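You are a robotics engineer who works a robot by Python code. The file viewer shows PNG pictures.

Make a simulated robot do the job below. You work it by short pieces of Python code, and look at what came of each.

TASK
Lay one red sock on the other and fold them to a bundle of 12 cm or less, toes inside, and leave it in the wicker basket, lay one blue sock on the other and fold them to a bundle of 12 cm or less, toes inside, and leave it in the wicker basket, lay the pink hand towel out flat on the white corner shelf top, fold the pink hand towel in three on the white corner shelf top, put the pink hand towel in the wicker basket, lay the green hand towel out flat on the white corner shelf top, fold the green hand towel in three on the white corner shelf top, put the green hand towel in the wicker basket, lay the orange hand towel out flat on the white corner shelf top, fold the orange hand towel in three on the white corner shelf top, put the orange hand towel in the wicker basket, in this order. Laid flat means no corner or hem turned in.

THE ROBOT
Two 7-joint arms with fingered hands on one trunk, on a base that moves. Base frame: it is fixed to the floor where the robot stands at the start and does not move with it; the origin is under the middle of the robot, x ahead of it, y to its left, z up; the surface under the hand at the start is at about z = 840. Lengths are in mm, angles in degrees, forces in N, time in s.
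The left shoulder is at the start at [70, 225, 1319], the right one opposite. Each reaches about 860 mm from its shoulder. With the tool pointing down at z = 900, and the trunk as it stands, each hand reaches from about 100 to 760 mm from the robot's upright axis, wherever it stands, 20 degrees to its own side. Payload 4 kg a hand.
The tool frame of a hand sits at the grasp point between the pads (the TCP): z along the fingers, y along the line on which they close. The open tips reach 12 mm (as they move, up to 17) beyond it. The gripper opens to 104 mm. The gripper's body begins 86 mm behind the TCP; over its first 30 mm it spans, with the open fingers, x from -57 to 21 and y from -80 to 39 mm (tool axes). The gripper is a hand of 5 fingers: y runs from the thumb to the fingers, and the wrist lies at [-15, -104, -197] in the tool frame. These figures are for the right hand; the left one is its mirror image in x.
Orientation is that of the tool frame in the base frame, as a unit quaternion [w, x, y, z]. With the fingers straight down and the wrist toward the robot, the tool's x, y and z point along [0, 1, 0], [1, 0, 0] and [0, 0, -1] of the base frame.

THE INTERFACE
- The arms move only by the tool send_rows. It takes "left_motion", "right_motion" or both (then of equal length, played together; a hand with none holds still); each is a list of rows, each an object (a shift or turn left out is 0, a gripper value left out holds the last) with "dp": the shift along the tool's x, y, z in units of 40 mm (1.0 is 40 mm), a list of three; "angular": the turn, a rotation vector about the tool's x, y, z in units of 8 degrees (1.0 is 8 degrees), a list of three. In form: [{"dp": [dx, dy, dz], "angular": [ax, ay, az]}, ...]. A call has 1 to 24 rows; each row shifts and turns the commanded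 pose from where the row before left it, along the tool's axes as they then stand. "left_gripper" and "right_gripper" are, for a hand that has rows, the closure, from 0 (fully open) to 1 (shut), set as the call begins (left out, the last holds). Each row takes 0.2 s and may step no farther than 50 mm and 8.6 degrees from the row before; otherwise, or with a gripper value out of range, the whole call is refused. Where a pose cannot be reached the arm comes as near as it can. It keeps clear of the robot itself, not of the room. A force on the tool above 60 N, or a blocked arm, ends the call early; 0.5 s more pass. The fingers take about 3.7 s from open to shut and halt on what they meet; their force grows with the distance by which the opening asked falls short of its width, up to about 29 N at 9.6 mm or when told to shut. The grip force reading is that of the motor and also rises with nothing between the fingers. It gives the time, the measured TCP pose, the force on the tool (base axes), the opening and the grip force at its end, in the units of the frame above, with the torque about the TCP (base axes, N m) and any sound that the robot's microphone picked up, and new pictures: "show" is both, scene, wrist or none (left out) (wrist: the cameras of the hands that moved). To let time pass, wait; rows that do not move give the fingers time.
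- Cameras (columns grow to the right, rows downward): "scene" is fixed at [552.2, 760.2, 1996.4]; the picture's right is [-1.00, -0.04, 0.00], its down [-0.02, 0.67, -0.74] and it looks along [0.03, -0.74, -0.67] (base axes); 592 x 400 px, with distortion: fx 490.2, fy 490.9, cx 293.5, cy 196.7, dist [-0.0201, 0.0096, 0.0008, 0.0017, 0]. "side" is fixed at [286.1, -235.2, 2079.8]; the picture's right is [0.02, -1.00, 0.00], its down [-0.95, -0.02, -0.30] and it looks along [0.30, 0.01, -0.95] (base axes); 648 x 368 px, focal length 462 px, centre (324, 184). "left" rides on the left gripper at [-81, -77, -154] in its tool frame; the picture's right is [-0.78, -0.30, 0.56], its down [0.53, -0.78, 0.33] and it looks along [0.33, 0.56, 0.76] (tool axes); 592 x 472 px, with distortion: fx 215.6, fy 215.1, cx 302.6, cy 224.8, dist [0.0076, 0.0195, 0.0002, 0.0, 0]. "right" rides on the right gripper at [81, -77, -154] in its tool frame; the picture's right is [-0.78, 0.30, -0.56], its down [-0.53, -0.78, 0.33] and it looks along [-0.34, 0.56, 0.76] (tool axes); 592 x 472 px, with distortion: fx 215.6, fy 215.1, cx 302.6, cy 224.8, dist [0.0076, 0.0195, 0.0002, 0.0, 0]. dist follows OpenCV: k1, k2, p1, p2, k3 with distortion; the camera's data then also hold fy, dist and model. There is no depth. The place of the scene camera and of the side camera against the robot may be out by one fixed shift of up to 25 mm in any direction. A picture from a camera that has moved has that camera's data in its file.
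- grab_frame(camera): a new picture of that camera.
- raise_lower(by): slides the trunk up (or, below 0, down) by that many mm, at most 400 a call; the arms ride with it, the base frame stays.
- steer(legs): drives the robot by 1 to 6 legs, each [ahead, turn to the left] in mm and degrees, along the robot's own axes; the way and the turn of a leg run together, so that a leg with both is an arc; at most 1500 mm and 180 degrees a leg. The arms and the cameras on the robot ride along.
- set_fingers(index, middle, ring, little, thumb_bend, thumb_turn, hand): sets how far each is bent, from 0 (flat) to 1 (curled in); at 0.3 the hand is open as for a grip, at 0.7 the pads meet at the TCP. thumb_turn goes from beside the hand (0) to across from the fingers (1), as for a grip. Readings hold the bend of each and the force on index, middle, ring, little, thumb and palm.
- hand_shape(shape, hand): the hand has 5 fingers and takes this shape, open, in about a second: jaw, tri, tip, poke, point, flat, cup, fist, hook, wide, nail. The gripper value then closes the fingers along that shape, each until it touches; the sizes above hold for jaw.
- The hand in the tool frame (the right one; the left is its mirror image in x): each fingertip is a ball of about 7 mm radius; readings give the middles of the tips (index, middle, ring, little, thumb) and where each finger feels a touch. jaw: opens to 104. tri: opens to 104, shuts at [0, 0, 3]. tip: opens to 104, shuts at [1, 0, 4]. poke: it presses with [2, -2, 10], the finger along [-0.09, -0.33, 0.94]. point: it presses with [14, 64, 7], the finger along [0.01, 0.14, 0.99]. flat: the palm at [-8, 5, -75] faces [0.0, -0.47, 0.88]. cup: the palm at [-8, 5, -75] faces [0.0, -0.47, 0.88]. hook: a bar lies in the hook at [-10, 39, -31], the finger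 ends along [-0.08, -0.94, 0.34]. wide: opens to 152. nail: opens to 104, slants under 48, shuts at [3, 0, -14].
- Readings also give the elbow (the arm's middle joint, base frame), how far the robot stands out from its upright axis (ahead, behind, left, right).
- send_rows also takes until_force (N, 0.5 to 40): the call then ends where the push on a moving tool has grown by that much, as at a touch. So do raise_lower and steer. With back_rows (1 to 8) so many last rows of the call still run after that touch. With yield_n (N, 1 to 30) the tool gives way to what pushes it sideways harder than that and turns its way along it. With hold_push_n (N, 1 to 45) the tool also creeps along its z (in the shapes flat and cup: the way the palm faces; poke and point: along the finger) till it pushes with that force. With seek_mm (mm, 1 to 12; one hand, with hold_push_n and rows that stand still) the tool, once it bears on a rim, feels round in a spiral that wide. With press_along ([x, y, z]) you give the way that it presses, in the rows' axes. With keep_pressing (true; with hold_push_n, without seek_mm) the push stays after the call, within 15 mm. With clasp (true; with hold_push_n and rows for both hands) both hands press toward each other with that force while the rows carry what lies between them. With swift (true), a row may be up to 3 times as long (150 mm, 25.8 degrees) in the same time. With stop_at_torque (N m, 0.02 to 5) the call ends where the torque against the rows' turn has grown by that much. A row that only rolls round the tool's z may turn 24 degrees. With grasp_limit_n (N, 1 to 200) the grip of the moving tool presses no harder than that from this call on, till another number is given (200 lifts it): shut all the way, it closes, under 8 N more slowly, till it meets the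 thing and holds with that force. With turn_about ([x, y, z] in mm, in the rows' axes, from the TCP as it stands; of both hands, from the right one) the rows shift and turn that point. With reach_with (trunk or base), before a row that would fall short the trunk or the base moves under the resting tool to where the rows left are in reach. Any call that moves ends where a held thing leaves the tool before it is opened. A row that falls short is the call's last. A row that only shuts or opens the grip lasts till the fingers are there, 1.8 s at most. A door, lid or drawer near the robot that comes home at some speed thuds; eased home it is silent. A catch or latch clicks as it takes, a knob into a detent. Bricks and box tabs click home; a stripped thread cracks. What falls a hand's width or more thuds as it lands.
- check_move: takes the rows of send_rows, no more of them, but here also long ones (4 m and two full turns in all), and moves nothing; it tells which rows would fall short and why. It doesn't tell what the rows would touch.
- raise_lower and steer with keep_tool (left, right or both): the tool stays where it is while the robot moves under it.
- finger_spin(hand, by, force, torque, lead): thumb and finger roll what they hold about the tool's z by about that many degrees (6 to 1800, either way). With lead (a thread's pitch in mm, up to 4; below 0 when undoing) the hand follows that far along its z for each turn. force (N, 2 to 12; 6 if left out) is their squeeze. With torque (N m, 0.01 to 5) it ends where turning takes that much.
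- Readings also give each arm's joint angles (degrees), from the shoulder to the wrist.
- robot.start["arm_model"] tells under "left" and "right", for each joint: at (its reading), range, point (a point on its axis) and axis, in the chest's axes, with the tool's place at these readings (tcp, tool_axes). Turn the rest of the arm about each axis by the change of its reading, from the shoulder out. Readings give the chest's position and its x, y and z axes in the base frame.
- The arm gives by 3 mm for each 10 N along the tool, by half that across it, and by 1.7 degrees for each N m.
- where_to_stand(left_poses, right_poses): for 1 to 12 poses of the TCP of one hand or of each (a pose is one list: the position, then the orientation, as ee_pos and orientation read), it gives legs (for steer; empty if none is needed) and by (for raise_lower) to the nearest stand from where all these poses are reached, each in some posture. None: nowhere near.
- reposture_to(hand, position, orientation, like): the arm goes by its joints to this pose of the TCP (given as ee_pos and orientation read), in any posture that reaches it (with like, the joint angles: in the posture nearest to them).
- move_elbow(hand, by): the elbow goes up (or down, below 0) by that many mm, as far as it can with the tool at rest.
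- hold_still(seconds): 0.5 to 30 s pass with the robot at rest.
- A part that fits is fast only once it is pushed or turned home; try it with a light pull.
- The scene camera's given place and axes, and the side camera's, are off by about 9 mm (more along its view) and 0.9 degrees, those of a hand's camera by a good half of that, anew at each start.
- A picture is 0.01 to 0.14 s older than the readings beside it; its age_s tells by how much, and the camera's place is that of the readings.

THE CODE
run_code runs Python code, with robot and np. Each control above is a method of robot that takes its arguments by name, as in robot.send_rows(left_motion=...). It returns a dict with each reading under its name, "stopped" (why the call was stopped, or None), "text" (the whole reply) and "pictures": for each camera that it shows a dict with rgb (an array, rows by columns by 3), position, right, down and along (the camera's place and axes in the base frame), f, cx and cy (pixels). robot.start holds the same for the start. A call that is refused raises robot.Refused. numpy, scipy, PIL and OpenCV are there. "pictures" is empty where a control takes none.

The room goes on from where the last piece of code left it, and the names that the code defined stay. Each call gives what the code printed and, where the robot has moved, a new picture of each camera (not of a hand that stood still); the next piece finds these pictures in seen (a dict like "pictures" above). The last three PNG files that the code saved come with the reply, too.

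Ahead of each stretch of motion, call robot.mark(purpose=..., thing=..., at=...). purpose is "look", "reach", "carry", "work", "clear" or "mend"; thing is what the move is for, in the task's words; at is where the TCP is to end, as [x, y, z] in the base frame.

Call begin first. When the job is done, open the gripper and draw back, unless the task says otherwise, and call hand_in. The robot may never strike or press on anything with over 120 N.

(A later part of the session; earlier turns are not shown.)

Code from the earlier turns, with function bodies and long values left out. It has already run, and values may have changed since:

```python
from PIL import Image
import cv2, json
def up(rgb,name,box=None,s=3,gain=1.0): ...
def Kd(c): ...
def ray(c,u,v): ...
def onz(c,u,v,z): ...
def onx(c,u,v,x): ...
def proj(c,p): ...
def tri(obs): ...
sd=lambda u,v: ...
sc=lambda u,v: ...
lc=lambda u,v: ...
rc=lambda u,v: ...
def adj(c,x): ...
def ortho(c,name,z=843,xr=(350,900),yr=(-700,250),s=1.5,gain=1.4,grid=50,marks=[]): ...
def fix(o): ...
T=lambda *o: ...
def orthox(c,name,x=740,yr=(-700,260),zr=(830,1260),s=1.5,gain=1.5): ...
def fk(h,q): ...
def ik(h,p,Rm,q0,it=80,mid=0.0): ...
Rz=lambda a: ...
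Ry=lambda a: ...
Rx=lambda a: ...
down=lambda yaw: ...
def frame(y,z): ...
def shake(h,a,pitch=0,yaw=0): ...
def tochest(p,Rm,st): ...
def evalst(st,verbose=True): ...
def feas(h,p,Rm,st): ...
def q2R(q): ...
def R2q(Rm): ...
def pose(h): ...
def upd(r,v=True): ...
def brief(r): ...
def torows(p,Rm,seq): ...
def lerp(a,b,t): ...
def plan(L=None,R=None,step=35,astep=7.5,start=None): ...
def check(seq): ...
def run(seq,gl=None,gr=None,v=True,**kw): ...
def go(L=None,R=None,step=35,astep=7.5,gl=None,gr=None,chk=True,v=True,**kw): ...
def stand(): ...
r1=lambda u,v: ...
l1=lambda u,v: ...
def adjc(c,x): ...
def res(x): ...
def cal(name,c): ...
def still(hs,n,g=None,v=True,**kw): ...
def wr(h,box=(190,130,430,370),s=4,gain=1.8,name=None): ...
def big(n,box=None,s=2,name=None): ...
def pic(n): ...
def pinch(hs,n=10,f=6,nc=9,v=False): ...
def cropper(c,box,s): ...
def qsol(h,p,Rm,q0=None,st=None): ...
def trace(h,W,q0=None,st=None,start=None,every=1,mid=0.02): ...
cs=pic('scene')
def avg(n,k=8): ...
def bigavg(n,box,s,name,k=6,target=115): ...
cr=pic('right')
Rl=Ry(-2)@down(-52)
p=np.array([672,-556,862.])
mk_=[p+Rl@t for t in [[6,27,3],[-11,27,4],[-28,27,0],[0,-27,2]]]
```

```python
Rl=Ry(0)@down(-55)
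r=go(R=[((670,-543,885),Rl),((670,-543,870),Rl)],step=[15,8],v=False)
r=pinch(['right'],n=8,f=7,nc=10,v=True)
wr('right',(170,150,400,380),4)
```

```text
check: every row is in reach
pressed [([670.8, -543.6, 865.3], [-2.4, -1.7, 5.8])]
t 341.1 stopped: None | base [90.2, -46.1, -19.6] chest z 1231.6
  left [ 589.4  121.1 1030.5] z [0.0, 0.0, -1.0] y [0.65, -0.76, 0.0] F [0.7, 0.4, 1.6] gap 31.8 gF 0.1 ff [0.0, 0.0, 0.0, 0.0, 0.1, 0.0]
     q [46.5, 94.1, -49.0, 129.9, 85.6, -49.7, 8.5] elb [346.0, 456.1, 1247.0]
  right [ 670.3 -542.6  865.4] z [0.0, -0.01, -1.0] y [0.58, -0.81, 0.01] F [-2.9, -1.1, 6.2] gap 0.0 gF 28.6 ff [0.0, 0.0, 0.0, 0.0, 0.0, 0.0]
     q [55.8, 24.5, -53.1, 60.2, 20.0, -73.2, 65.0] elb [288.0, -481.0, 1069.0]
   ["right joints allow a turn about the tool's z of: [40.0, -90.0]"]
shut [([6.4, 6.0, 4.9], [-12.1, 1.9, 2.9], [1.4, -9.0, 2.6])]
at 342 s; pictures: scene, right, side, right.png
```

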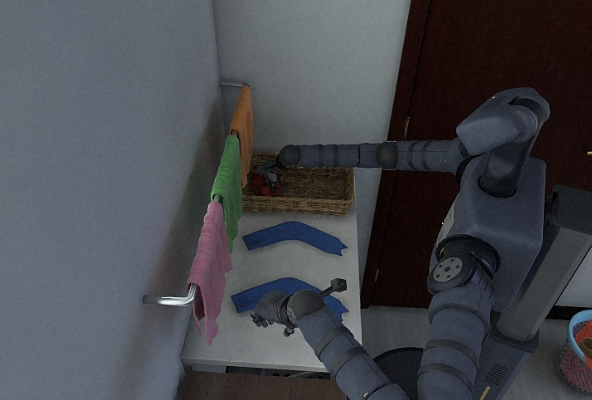

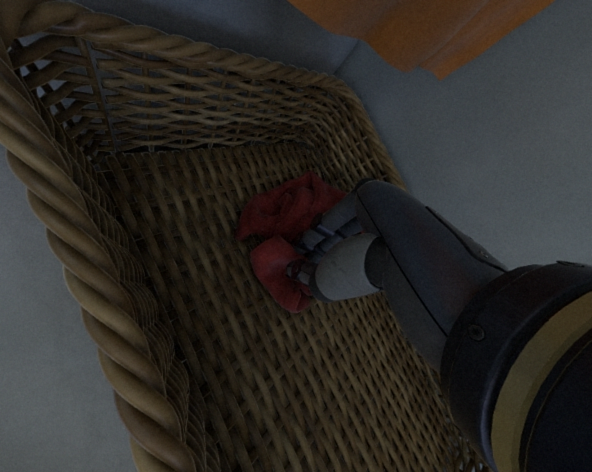

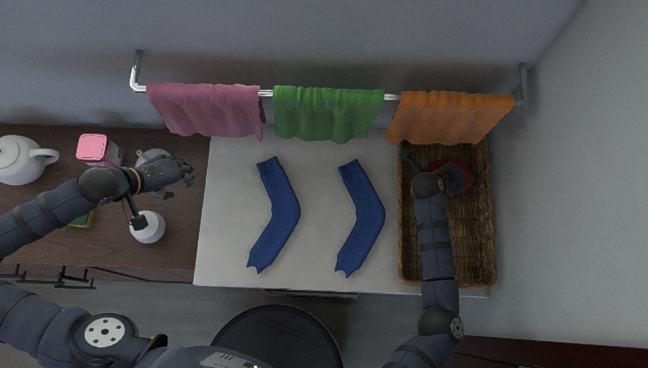

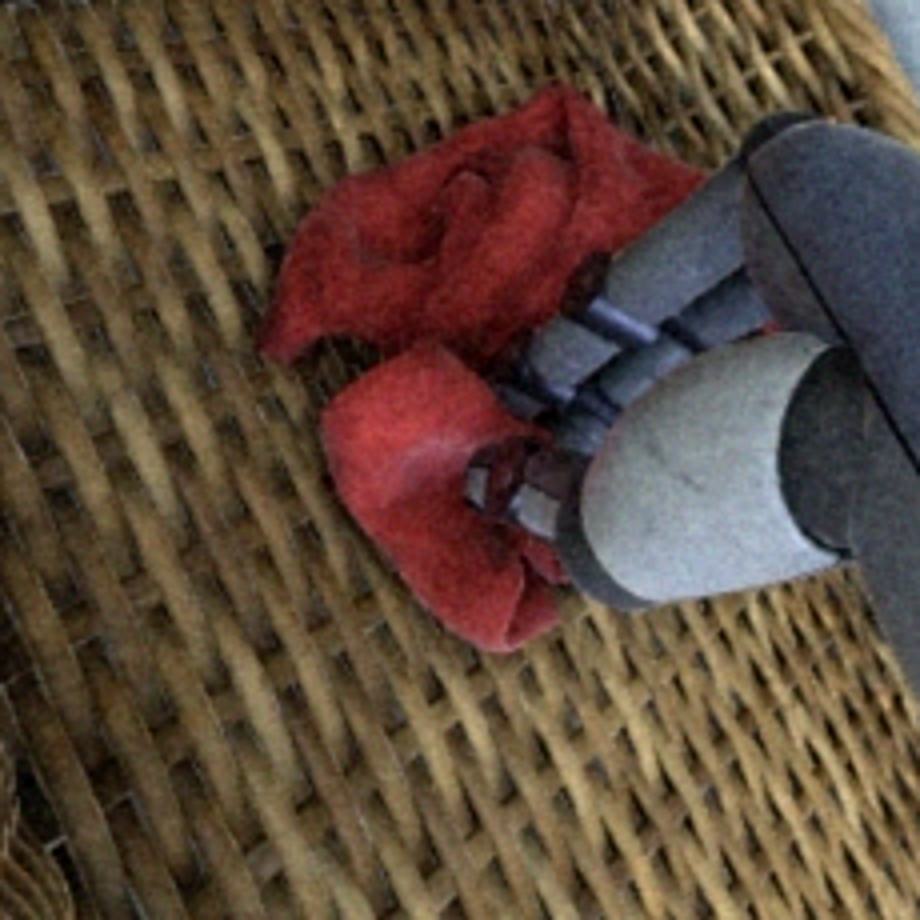

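```python
robot.mark(purpose='mend',thing='red socks',at=[635,-530,1010])
r=go(R=[((668,-543,895),Rl),((655,-540,960),Ry(-15)@down(-50)),((635,-530,1010),Ry(-25)@down(-45))],step=[10,20,25])
wr('right',(130,130,430,430),3);big('scene',(225,110,335,220),8,'scene.png');big('side',(385,130,495,220),9,'side.png')
```

```text
check: every row is in reach
t 345.4 stopped: None | base [90.2, -46.1, -19.6] chest z 1231.0
  left [ 590.2  120.2 1030.4] z [-0.0, 0.0, -1.0] y [0.65, -0.76, -0.0] F [0.7, 2.5, 1.4] gap 31.8 gF 0.0 ff [0.1, 0.0, 0.0, 0.1, 0.1, 0.1]
     q [46.6, 94.1, -48.9, 129.9, 85.7, -49.9, 8.5] elb [346.0, 456.1, 1247.0]
  right [ 634.5 -530.4 1006. ] z [0.42, -0.0, -0.91] y [0.64, -0.71, 0.29] F [-0.2, -1.0, -1.0] gap 0.0 gF 29.2 ff [0.0, 0.0, 0.1, 0.0, 0.0, 0.0]
     q [46.9, 44.5, -44.0, 99.9, 18.4, -69.0, 73.6] elb [187.0, -550.0, 1074.0]
   ["right joints allow a turn about the tool's z of: [130.0, -50.0]"]
at 346 s; pictures: scene, right, side, right.png, scene.png, side.png
```

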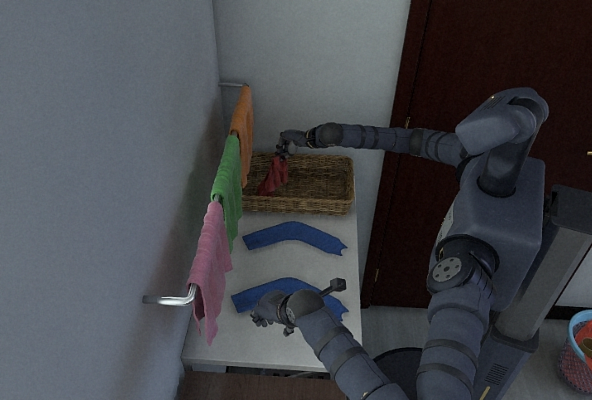

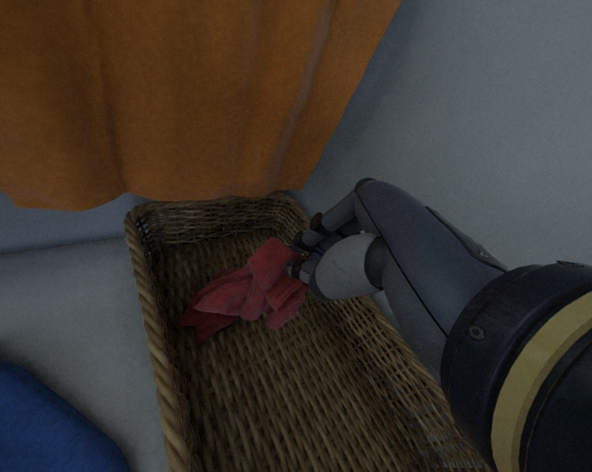

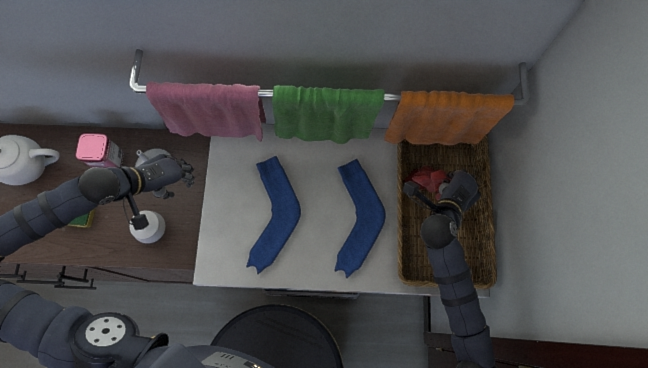

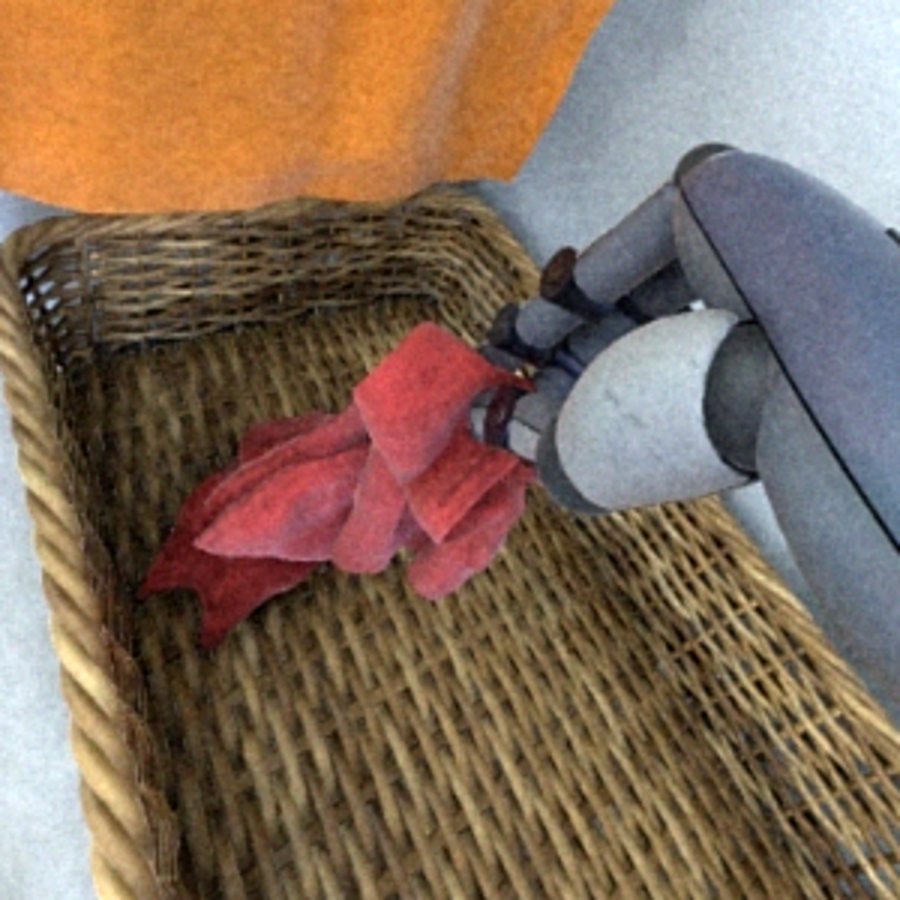

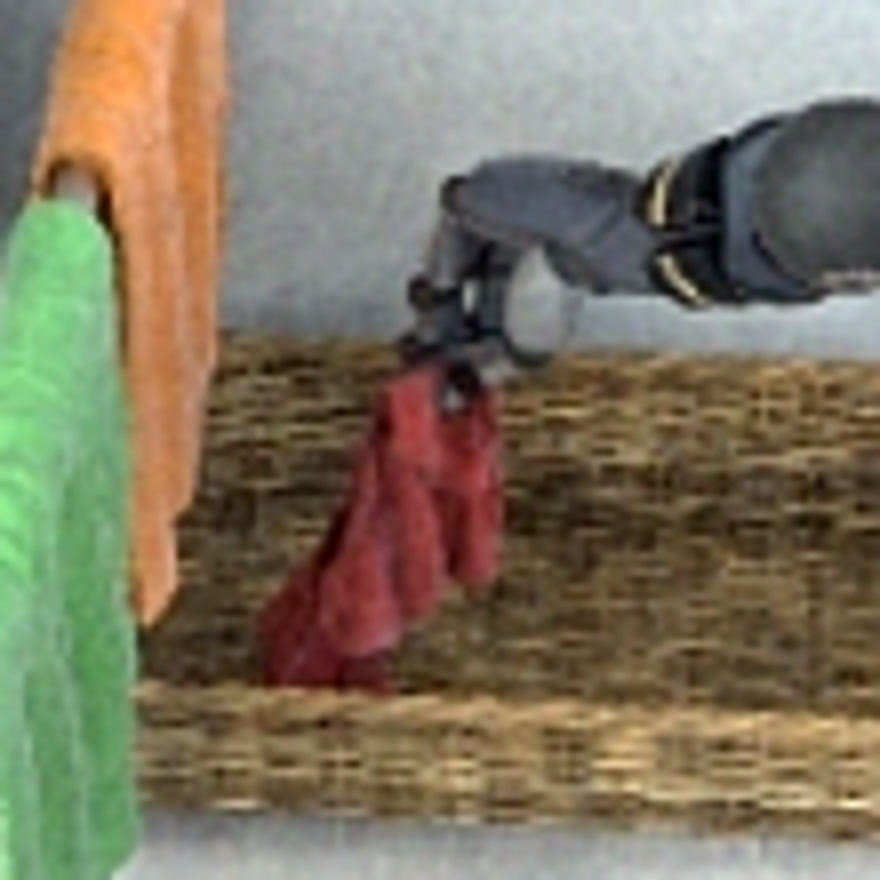

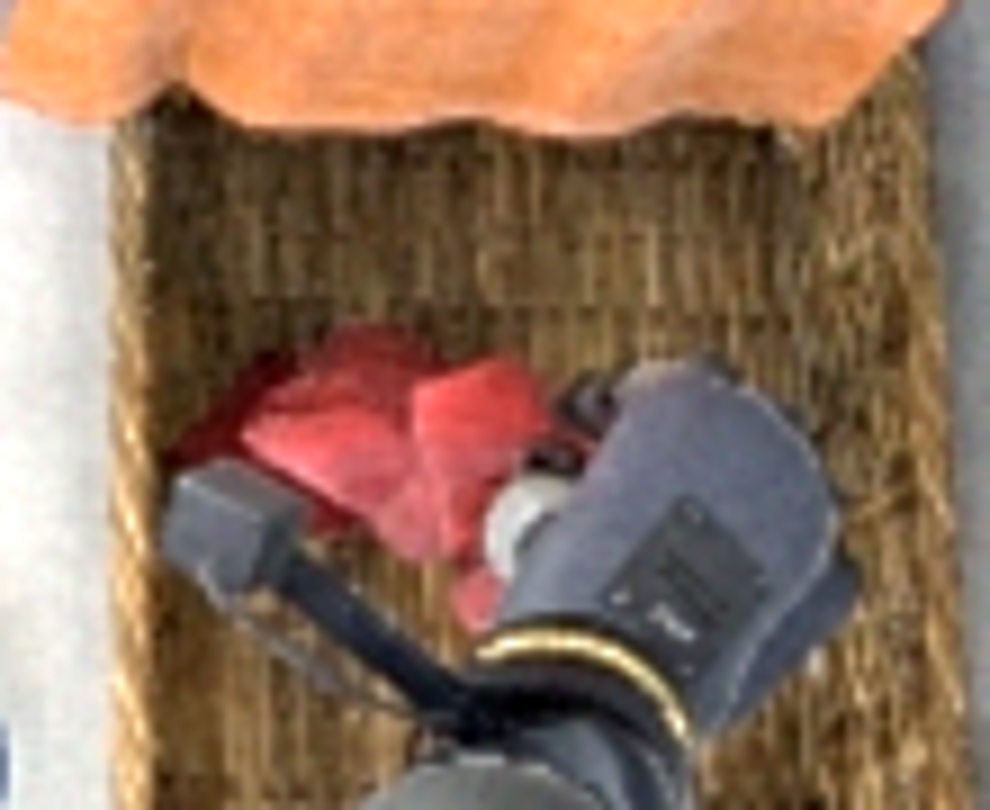

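```python
robot.mark(purpose='mend',thing='red socks',at=[560,-330,1170])
W=[((620,-500,1090),Ry(-35)@down(-35)),((600,-450,1170),Ry(-40)@down(-15)),((570,-300,1170),Ry(-30)@down(0))]
r=go(R=W,step=[25,25,25])
wr('right',(60,130,400,470),3);big('scene',(225,110,355,250),7,'scene.png');big('side',(290,130,440,260),7,'side.png')
```

```text
check: every row is in reach
t 349.7 stopped: None | base [90.2, -46.1, -19.6] chest z 1231.7
  left [ 590.4  120.7 1030.1] z [-0.0, 0.0, -1.0] y [0.65, -0.76, -0.0] F [1.4, 0.9, 0.5] gap 31.8 gF 0.1 ff [0.0, 0.0, 0.1, 0.0, 0.0, 0.0]
     q [46.5, 94.1, -49.0, 129.9, 85.5, -49.7, 8.5] elb [346.0, 456.1, 1247.0]
  right [ 569.5 -300.2 1169.8] z [0.5, 0.0, -0.86] y [0.86, 0.01, 0.5] F [-4.0, -1.9, -1.7] gap 0.0 gF 28.7 ff [0.0, 0.0, 0.0, 0.1, 0.0, 0.1]
     q [65.9, 40.7, -50.6, 130.6, 33.4, -80.4, 52.6] elb [244.0, -551.0, 1137.0]
   ["right joints allow a turn about the tool's z of: [40.0, -230.0]"]
at 351 s; pictures: scene, right, side, right.png, scene.png, side.png
```

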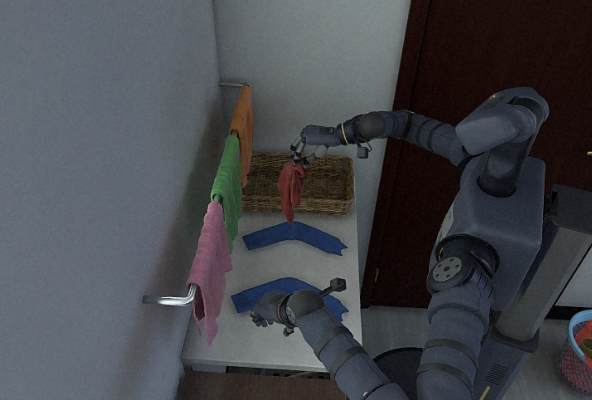

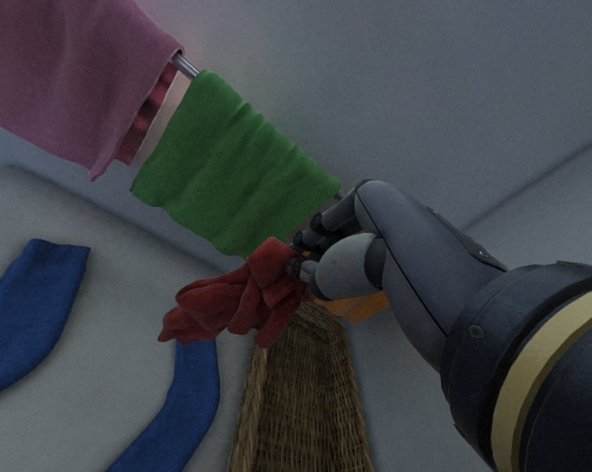

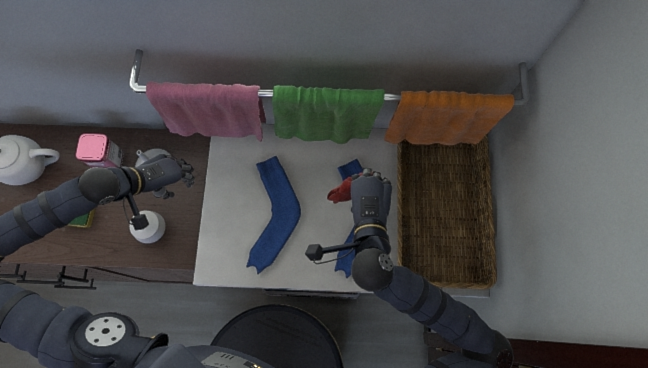

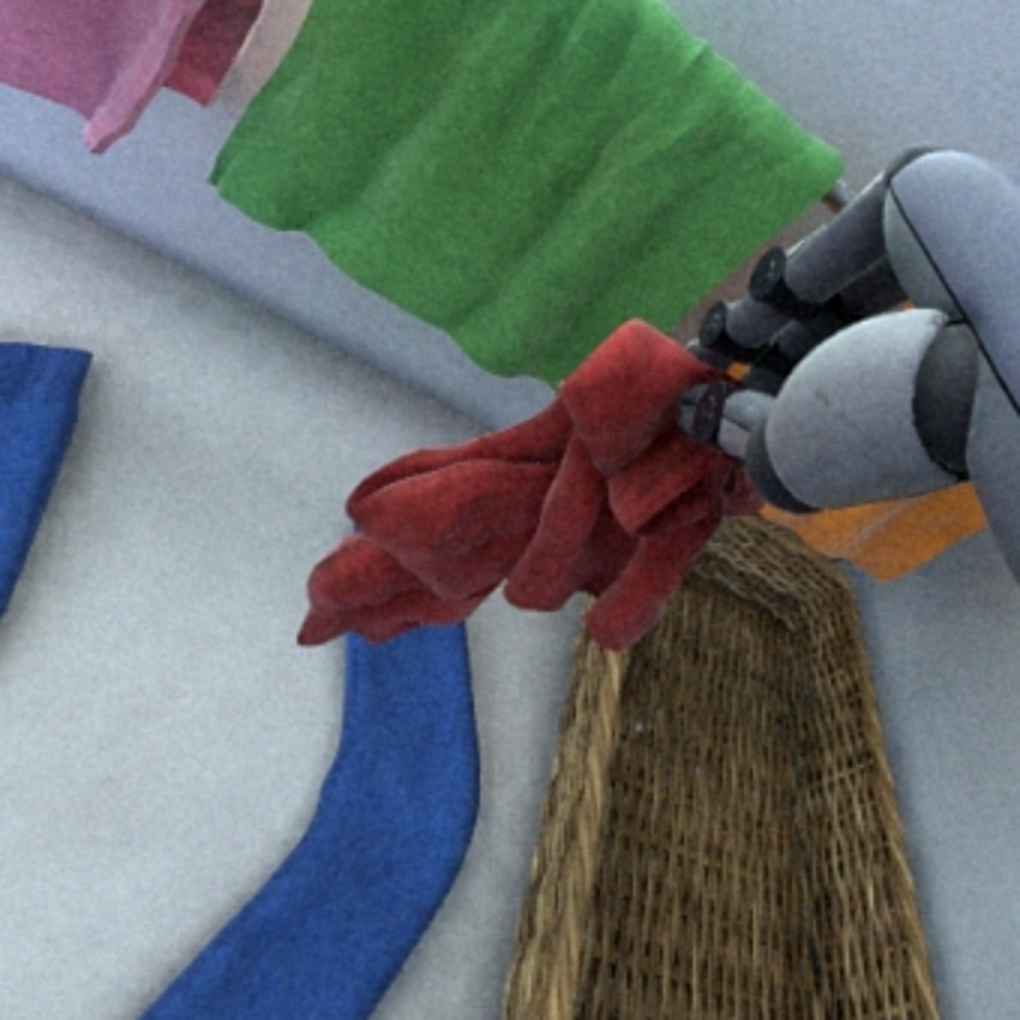

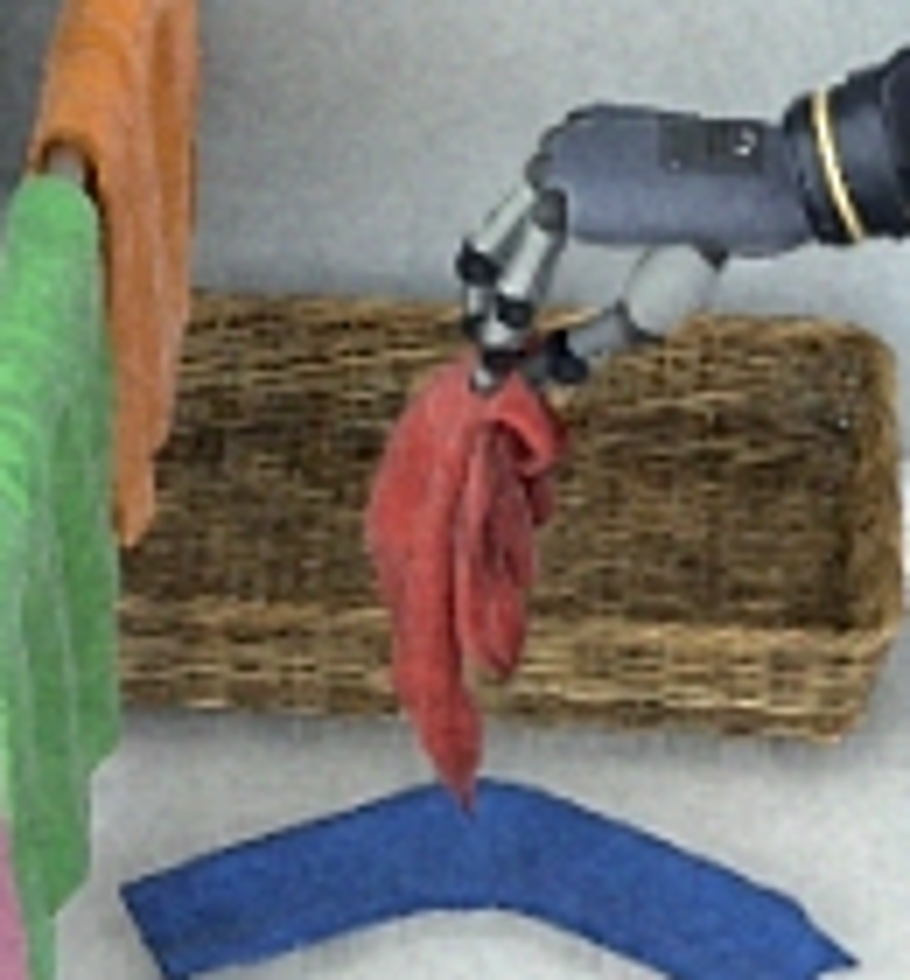

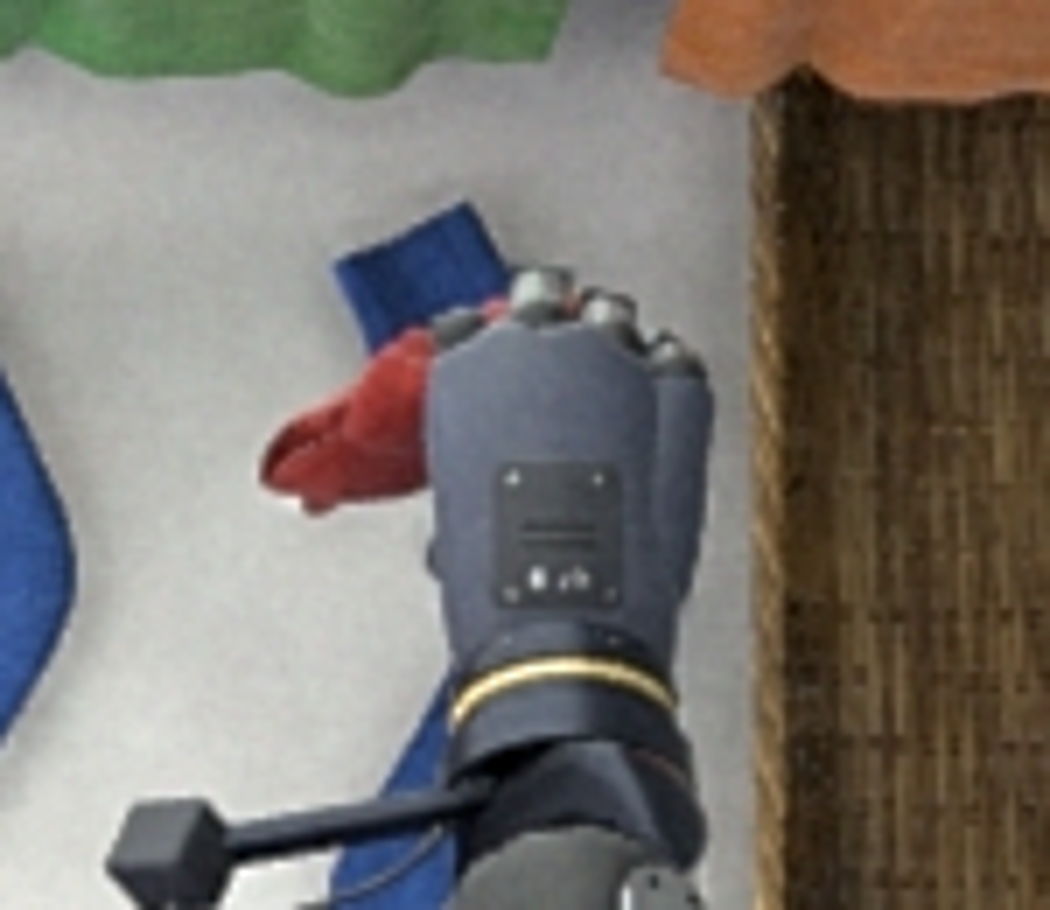

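```python
cd=pic('side');cr=pic('right');cs=pic('scene');cl=pic('left')
print('toe',tri([(cs,292,226),(cr,160,344)]))
print('loop',tri([(cs,225+505/7,110+675/7),(cr,60+350/3,130+505/3),(cd,290+262/7,130+470/7)]))
print(proj(cl,np.array([570,-290,1050.])))
bigavg('left',(0,0,592,472),2,'left.png');bigavg('scene',(265,145,325,235),10,'scene.png')
```

```text
toe (array([ 579.3, -259. ,  962.5]), [2.1, 2.1])
loop (array([ 565.5, -239.2, 1063.6]), [0.9, 0.6, 1.2])
[[ 426.8 -139.1]]
at 351 s; pictures: left.png, scene.png
```

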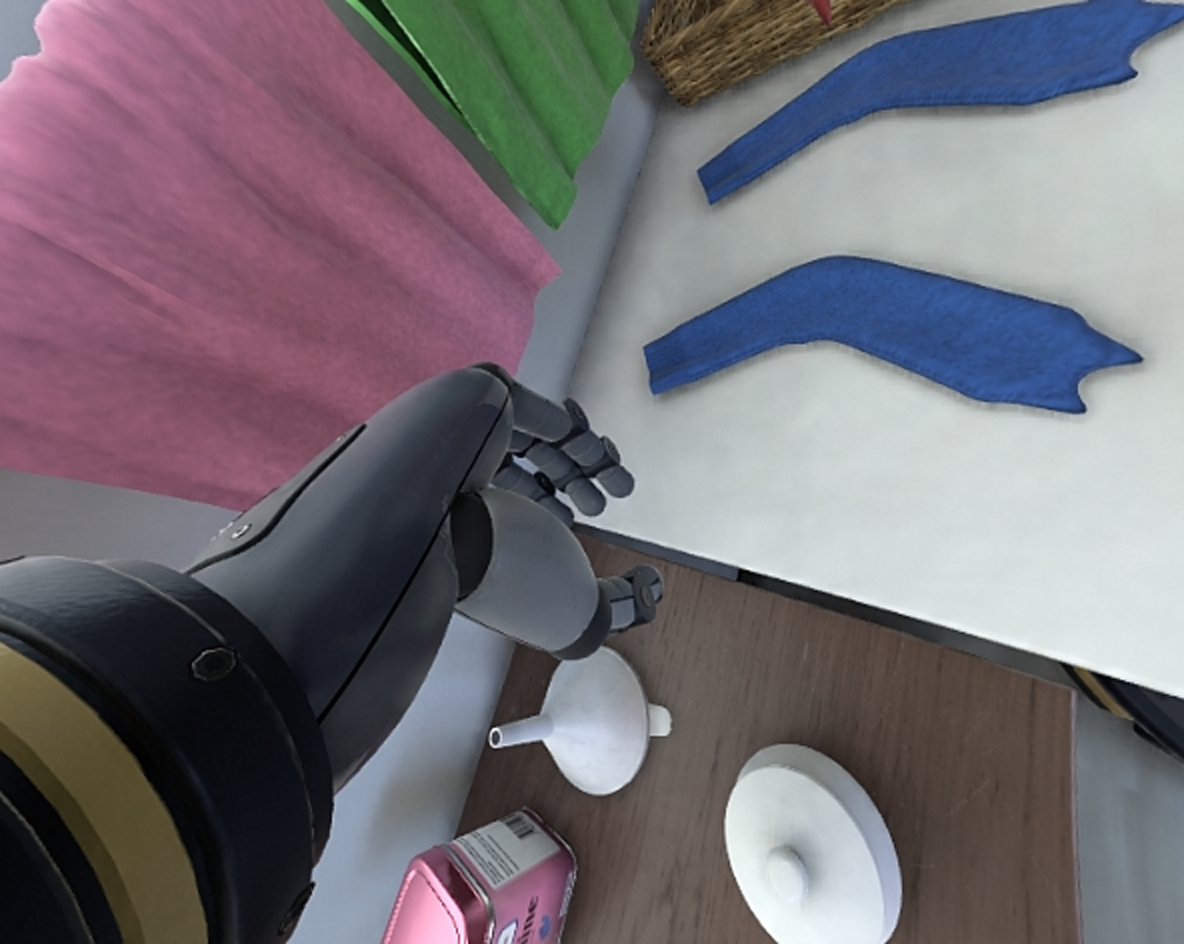

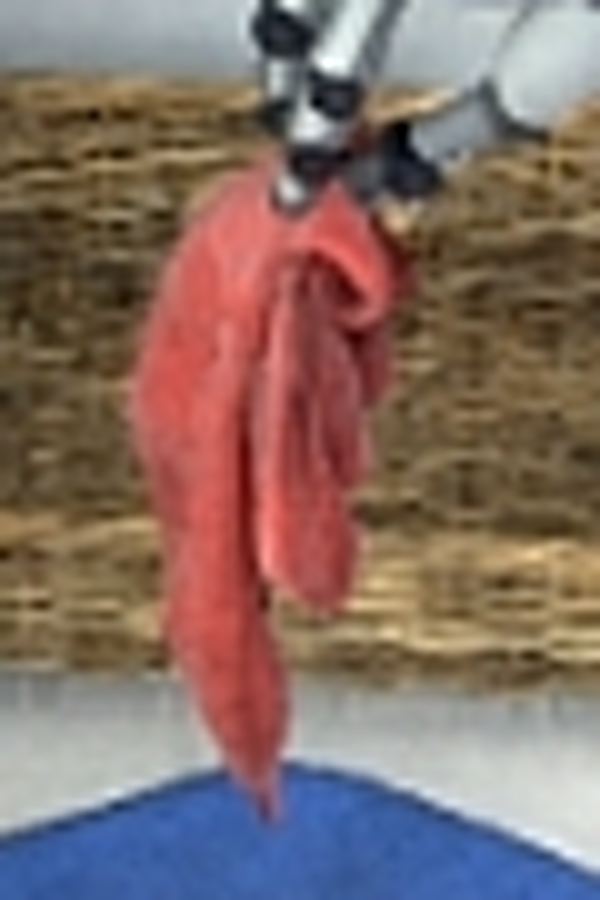

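```python
robot.mark(purpose='mend',thing='red socks',at=[640,-205,872])
W=[((470,-215,1100),Ry(-12)@down(5)),((425,-193,1056),Ry(-2)@down(5)),((440,-193,1020),Ry(-4)@down(5)),((510,-198,955),Ry(-10)@down(5)),((590,-203,900),Ry(-15)@down(8)),((640,-203,874),Ry(-15)@down(12))]
trace('right',W)
r=go(R=W,step=[25,18,14,18,18,14])
cd=pic('side');cr=pic('right');cs=pic('scene');cl=pic('left')
ortho(cl,'o1.png',z=848,xr=(370,800),yr=(-350,-50),s=2.5,gain=1.3,grid=50)
ortho(cr,'o2.png',z=848,xr=(370,800),yr=(-350,-50),s=2.5,gain=1.8,grid=50)
big('scene',(225,190,365,300),7,'scene.png')
```

```text
[ 470 -215 1100] [ 78  34 -69 140  46 -95  71] err 0 elb [ 288 -534 1181] wr [ 329 -239 1271] cam [ 356 -141 1233]
[ 425 -193 1056] [ 87  32 -83 142  54 -92  84] err 5 elb [ 302 -526 1221] wr [ 316 -217 1249] cam [ 336 -119 1207]
[ 440 -193 1020] [ 84  32 -90 141  43 -88  84] err 3 elb [ 300 -527 1202] wr [ 324 -217 1209] cam [ 346 -119 1168]
[ 510 -198  955] [ 68  32 -89 128  23 -79  74] err 0 elb [ 283 -519 1122] wr [ 375 -222 1131] cam [ 401 -124 1092]
[ 590 -203  900] [ 54  27 -80 110  13 -64  60] err 0 elb [ 268 -490 1057] wr [ 442 -232 1064] cam [ 466 -134 1026]
[ 640 -203  874] [ 50  22 -73  96  16 -55  46] err 0 elb [ 275 -460 1033] wr [ 494 -239 1039] cam [ 511 -140  999]
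check: every row is in reach
t 358.4 stopped: None | base [90.2, -46.1, -19.6] chest z 1231.6
  left [ 590.6  120.5 1030.1] z [-0.0, 0.0, -1.0] y [0.65, -0.76, -0.0] F [0.6, 1.2, -0.4] gap 31.8 gF 0.0 ff [0.0, 0.1, 0.0, 0.0, 0.0, 0.0]
     q [46.5, 94.1, -49.0, 129.9, 85.6, -49.7, 8.5] elb [346.0, 456.0, 1247.0]
  right [ 640.6 -202.7  875.2] z [0.26, 0.0, -0.97] y [0.95, 0.2, 0.25] F [-4.0, -2.2, 0.8] gap 0.0 gF 29.3 ff [0.0, 0.0, 0.0, 0.1, 0.0, 0.0]
     q [61.4, 24.1, -88.2, 96.9, 17.4, -51.6, 60.5] elb [300.0, -479.0, 1084.0]
   ["right joints allow a turn about the tool's z of: [110.0, -40.0]"]
at 358 s; pictures: scene, right, side, o1.png, o2.png, scene.png
```

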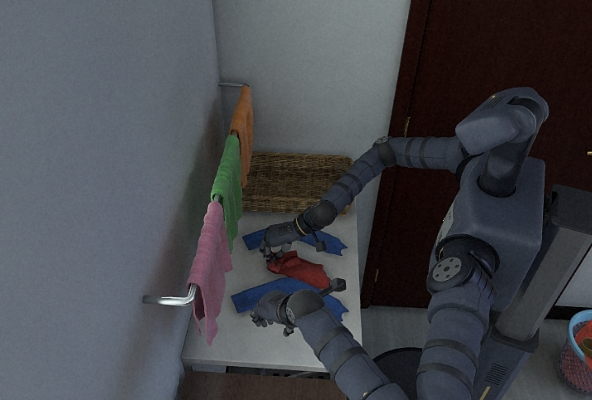

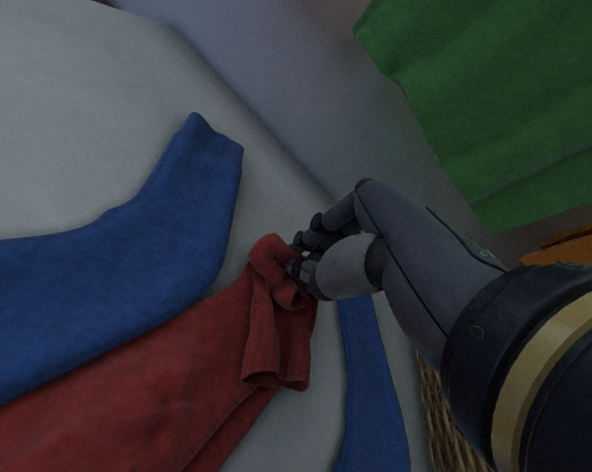

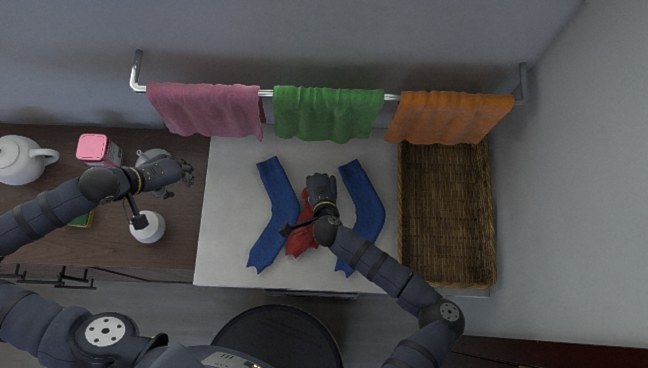

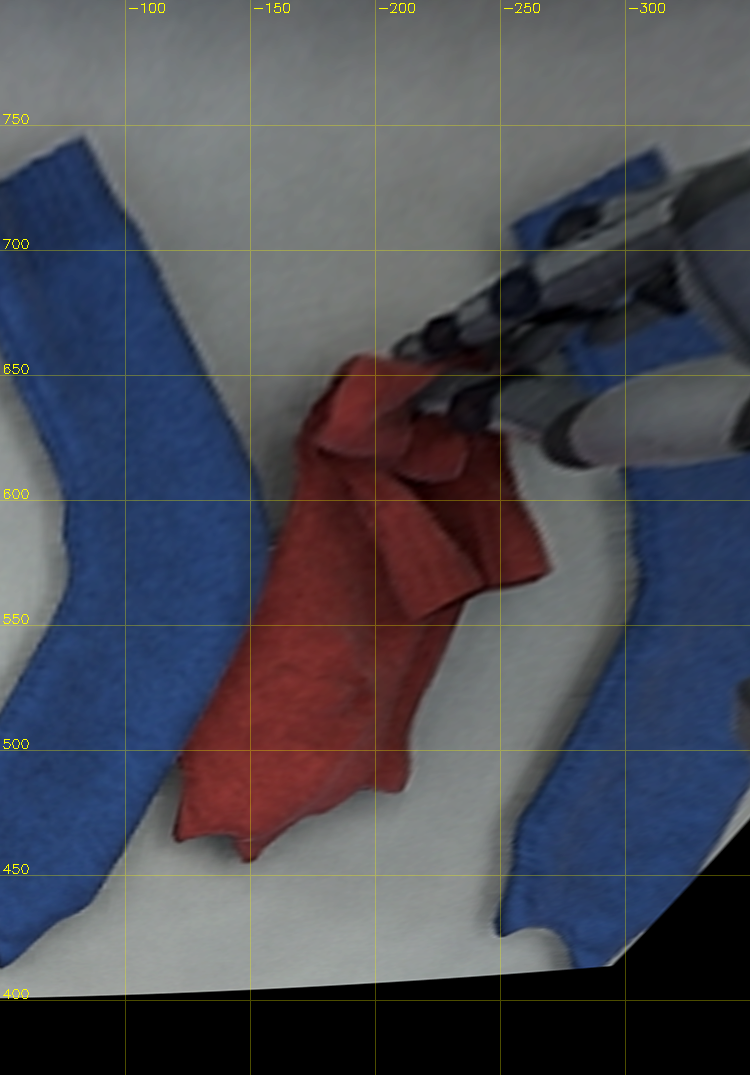

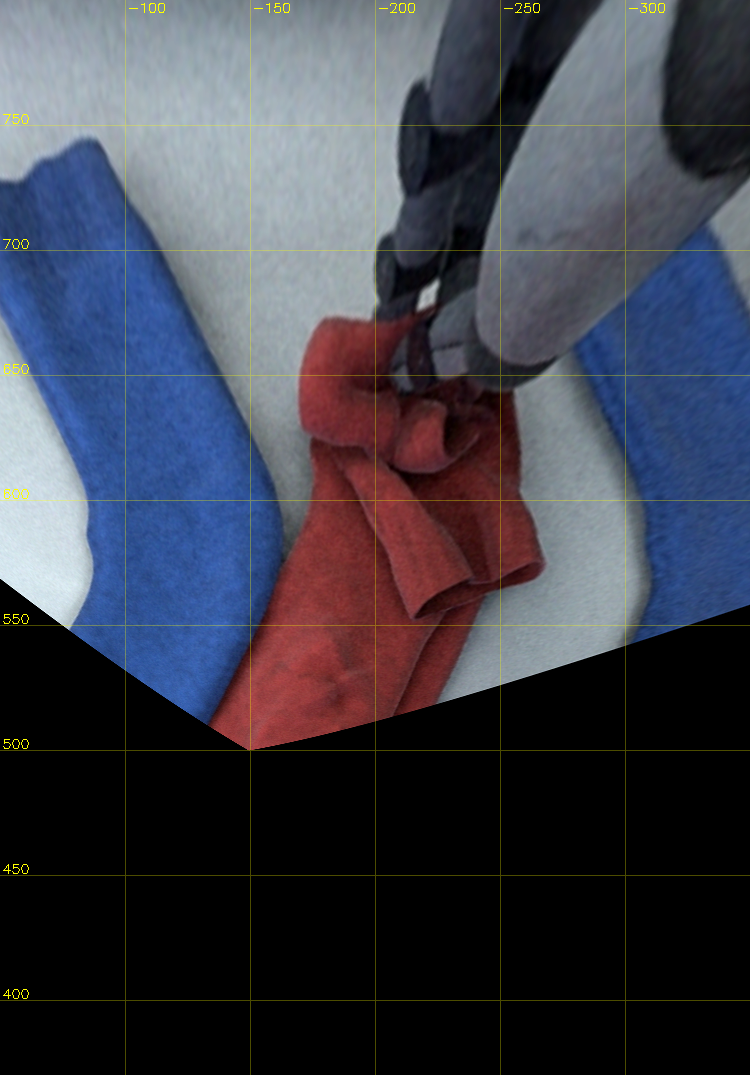

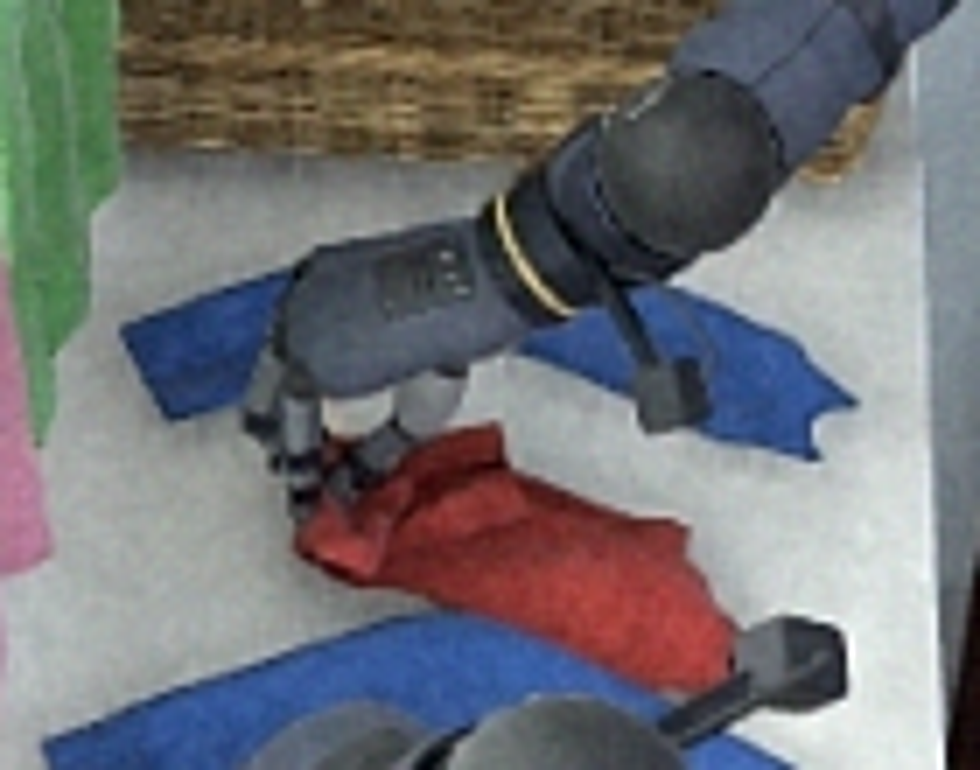

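```python
robot.mark(purpose='clear',thing='red socks',at=[560,-330,985])
r=go(R=[((645,-212,868),None)],step=8,v=False)
r=still(['right'],5,0.55,v=False)
r=go(R=[((647,-212,910),None),((620,-250,960),Ry(-8)@down(20)),((560,-335,985),down(35))],step=[14,25,35])
cd=pic('side');cr=pic('right');cs=pic('scene');cl=pic('left')
ortho(cl,'o1.png',z=848,xr=(400,800),yr=(-350,-50),s=2.5,gain=1.4,grid=50)
ortho(cr,'o2.png',z=848,xr=(400,800),yr=(-350,-50),s=2.5,gain=1.8,grid=50)
ortho(cd,'o3.png',z=848,xr=(400,800),yr=(-350,-50),s=2.5,gain=1.5,grid=50)
```

```text
check: every row is in reach
check: every row is in reach
t 363.9 stopped: None | base [90.2, -46.1, -19.6] chest z 1231.8
  left [ 590.   119.9 1030.5] z [-0.0, 0.0, -1.0] y [0.65, -0.76, -0.0] F [0.8, 1.9, -0.7] gap 31.8 gF 0.1 ff [0.0, 0.1, 0.0, 0.0, 0.0, 0.1]
     q [46.5, 94.1, -49.0, 129.9, 85.6, -49.7, 8.5] elb [346.0, 456.0, 1247.0]
  right [ 559.6 -335.9  984.1] z [0.0, -0.0, -1.0] y [0.82, 0.57, 0.0] F [-2.6, -0.4, -1.0] gap 46.6 gF 0.2 ff [0.0, 0.1, 0.0, 0.1, 0.0, 0.0]
     q [83.2, 48.7, -90.2, 104.8, 82.6, -48.9, 2.6] elb [223.0, -577.0, 1204.0]
   ["right joints allow a turn about the tool's z of: [160.0, -170.0]"]
at 364 s; pictures: scene, right, side, o1.png, o2.png, o3.png
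```

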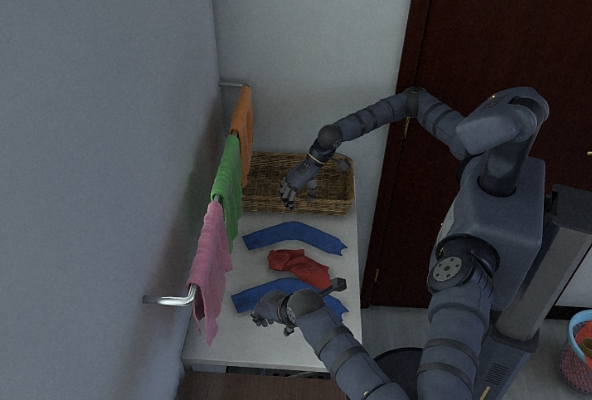

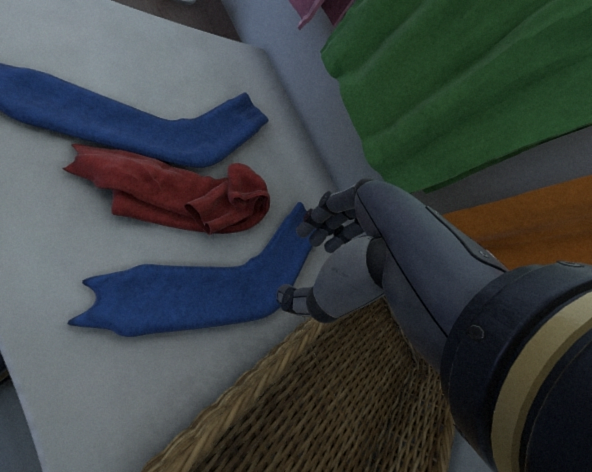

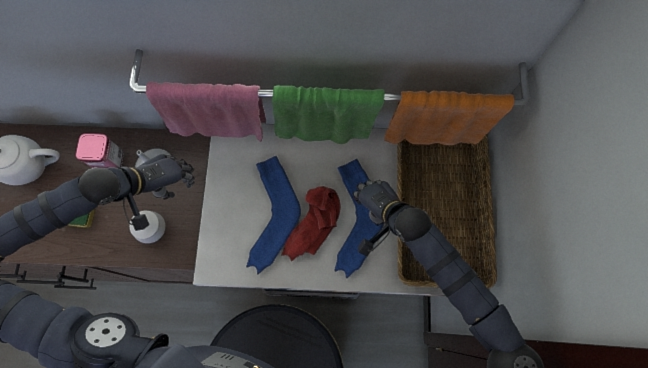

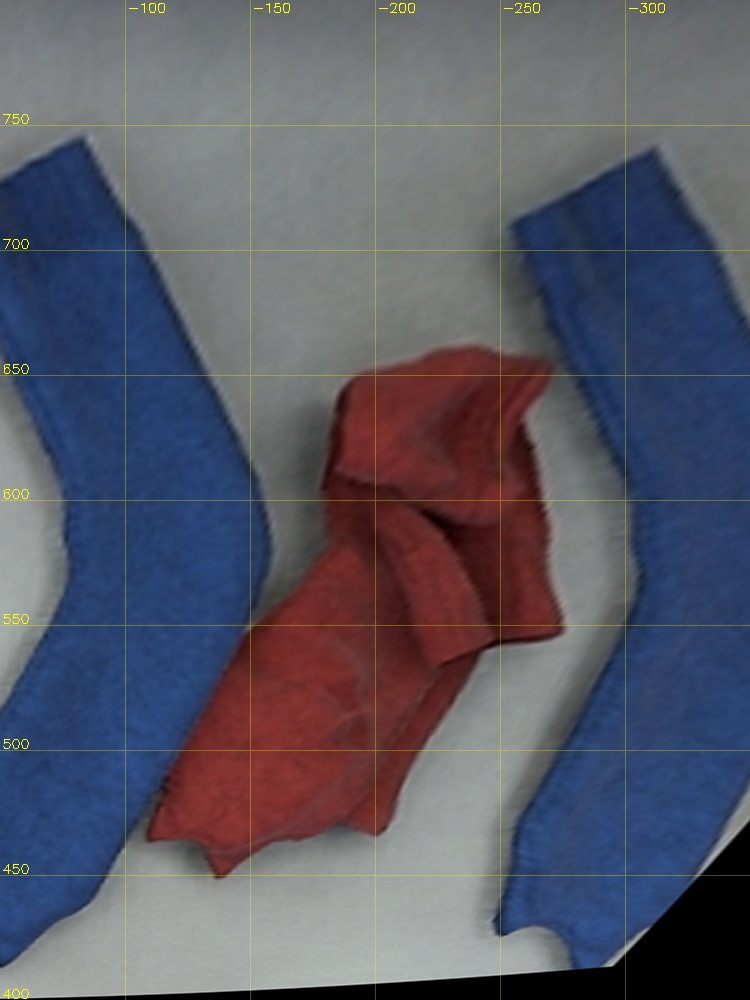

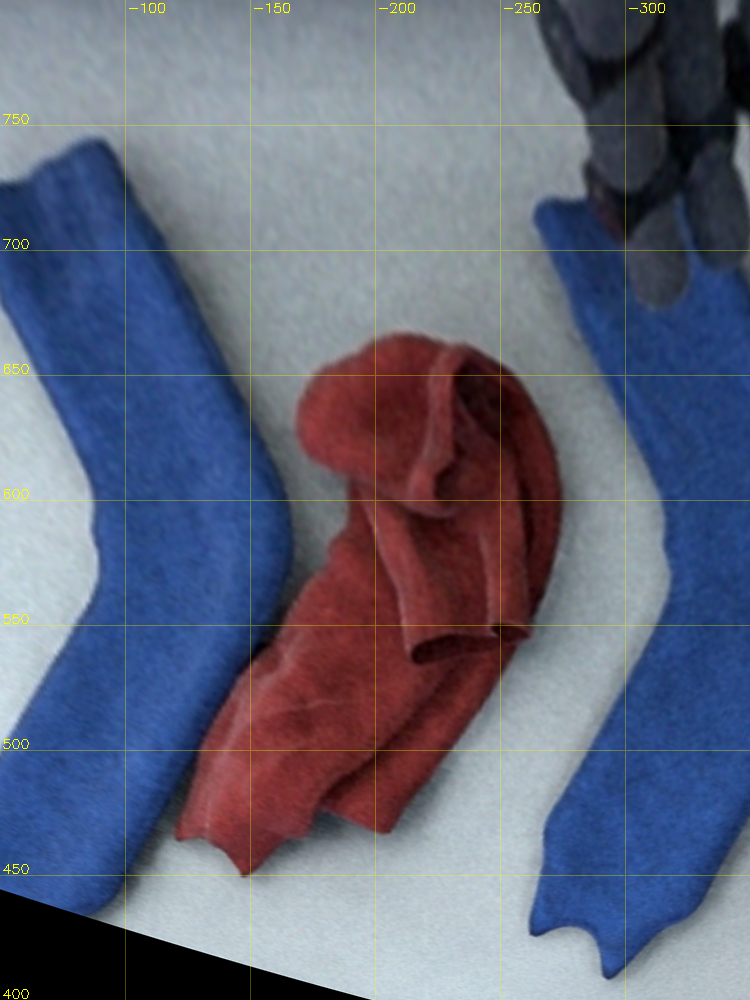

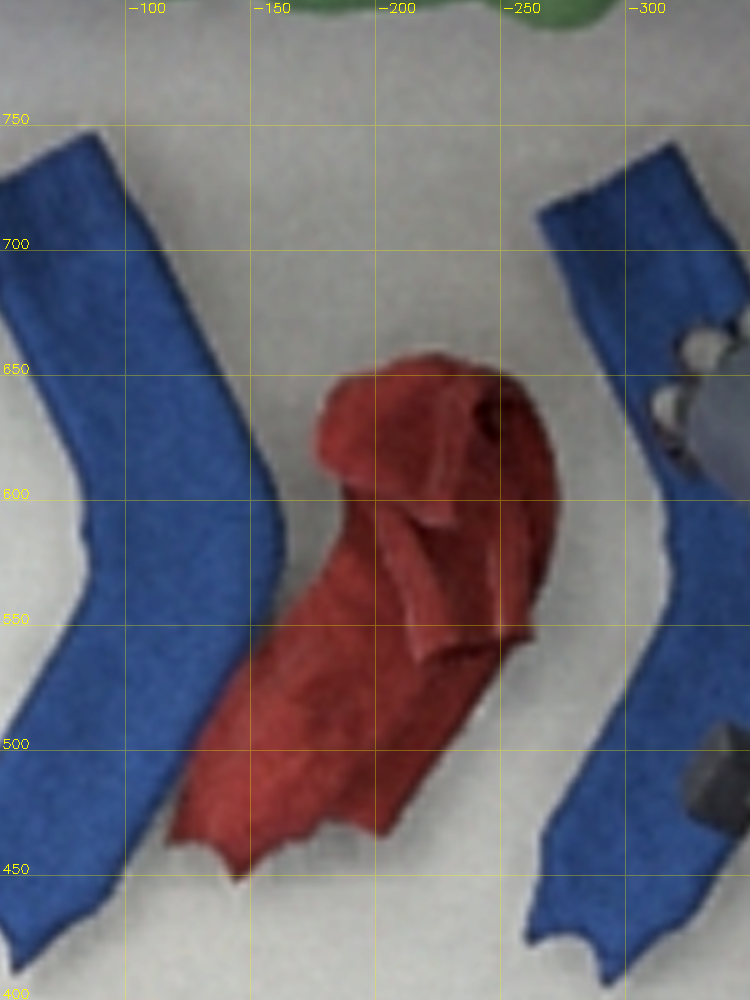

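```python
bigavg('right',(50,120,290,260),5,'right.png',target=95)
print(proj(cl,np.array([[450,-140,848.],[660,-230,848],[550,-270,848]])))
bigavg('left',(350,20,570,160),5,'left.png',target=105)
bigavg('scene',(255,235,345,300),12,'scene.png',target=105)
```

```text
[[525.2 118.8]
 [375.4 105.5]
 [445.   68.3]]
at 364 s; pictures: right.png, left.png, scene.png
```

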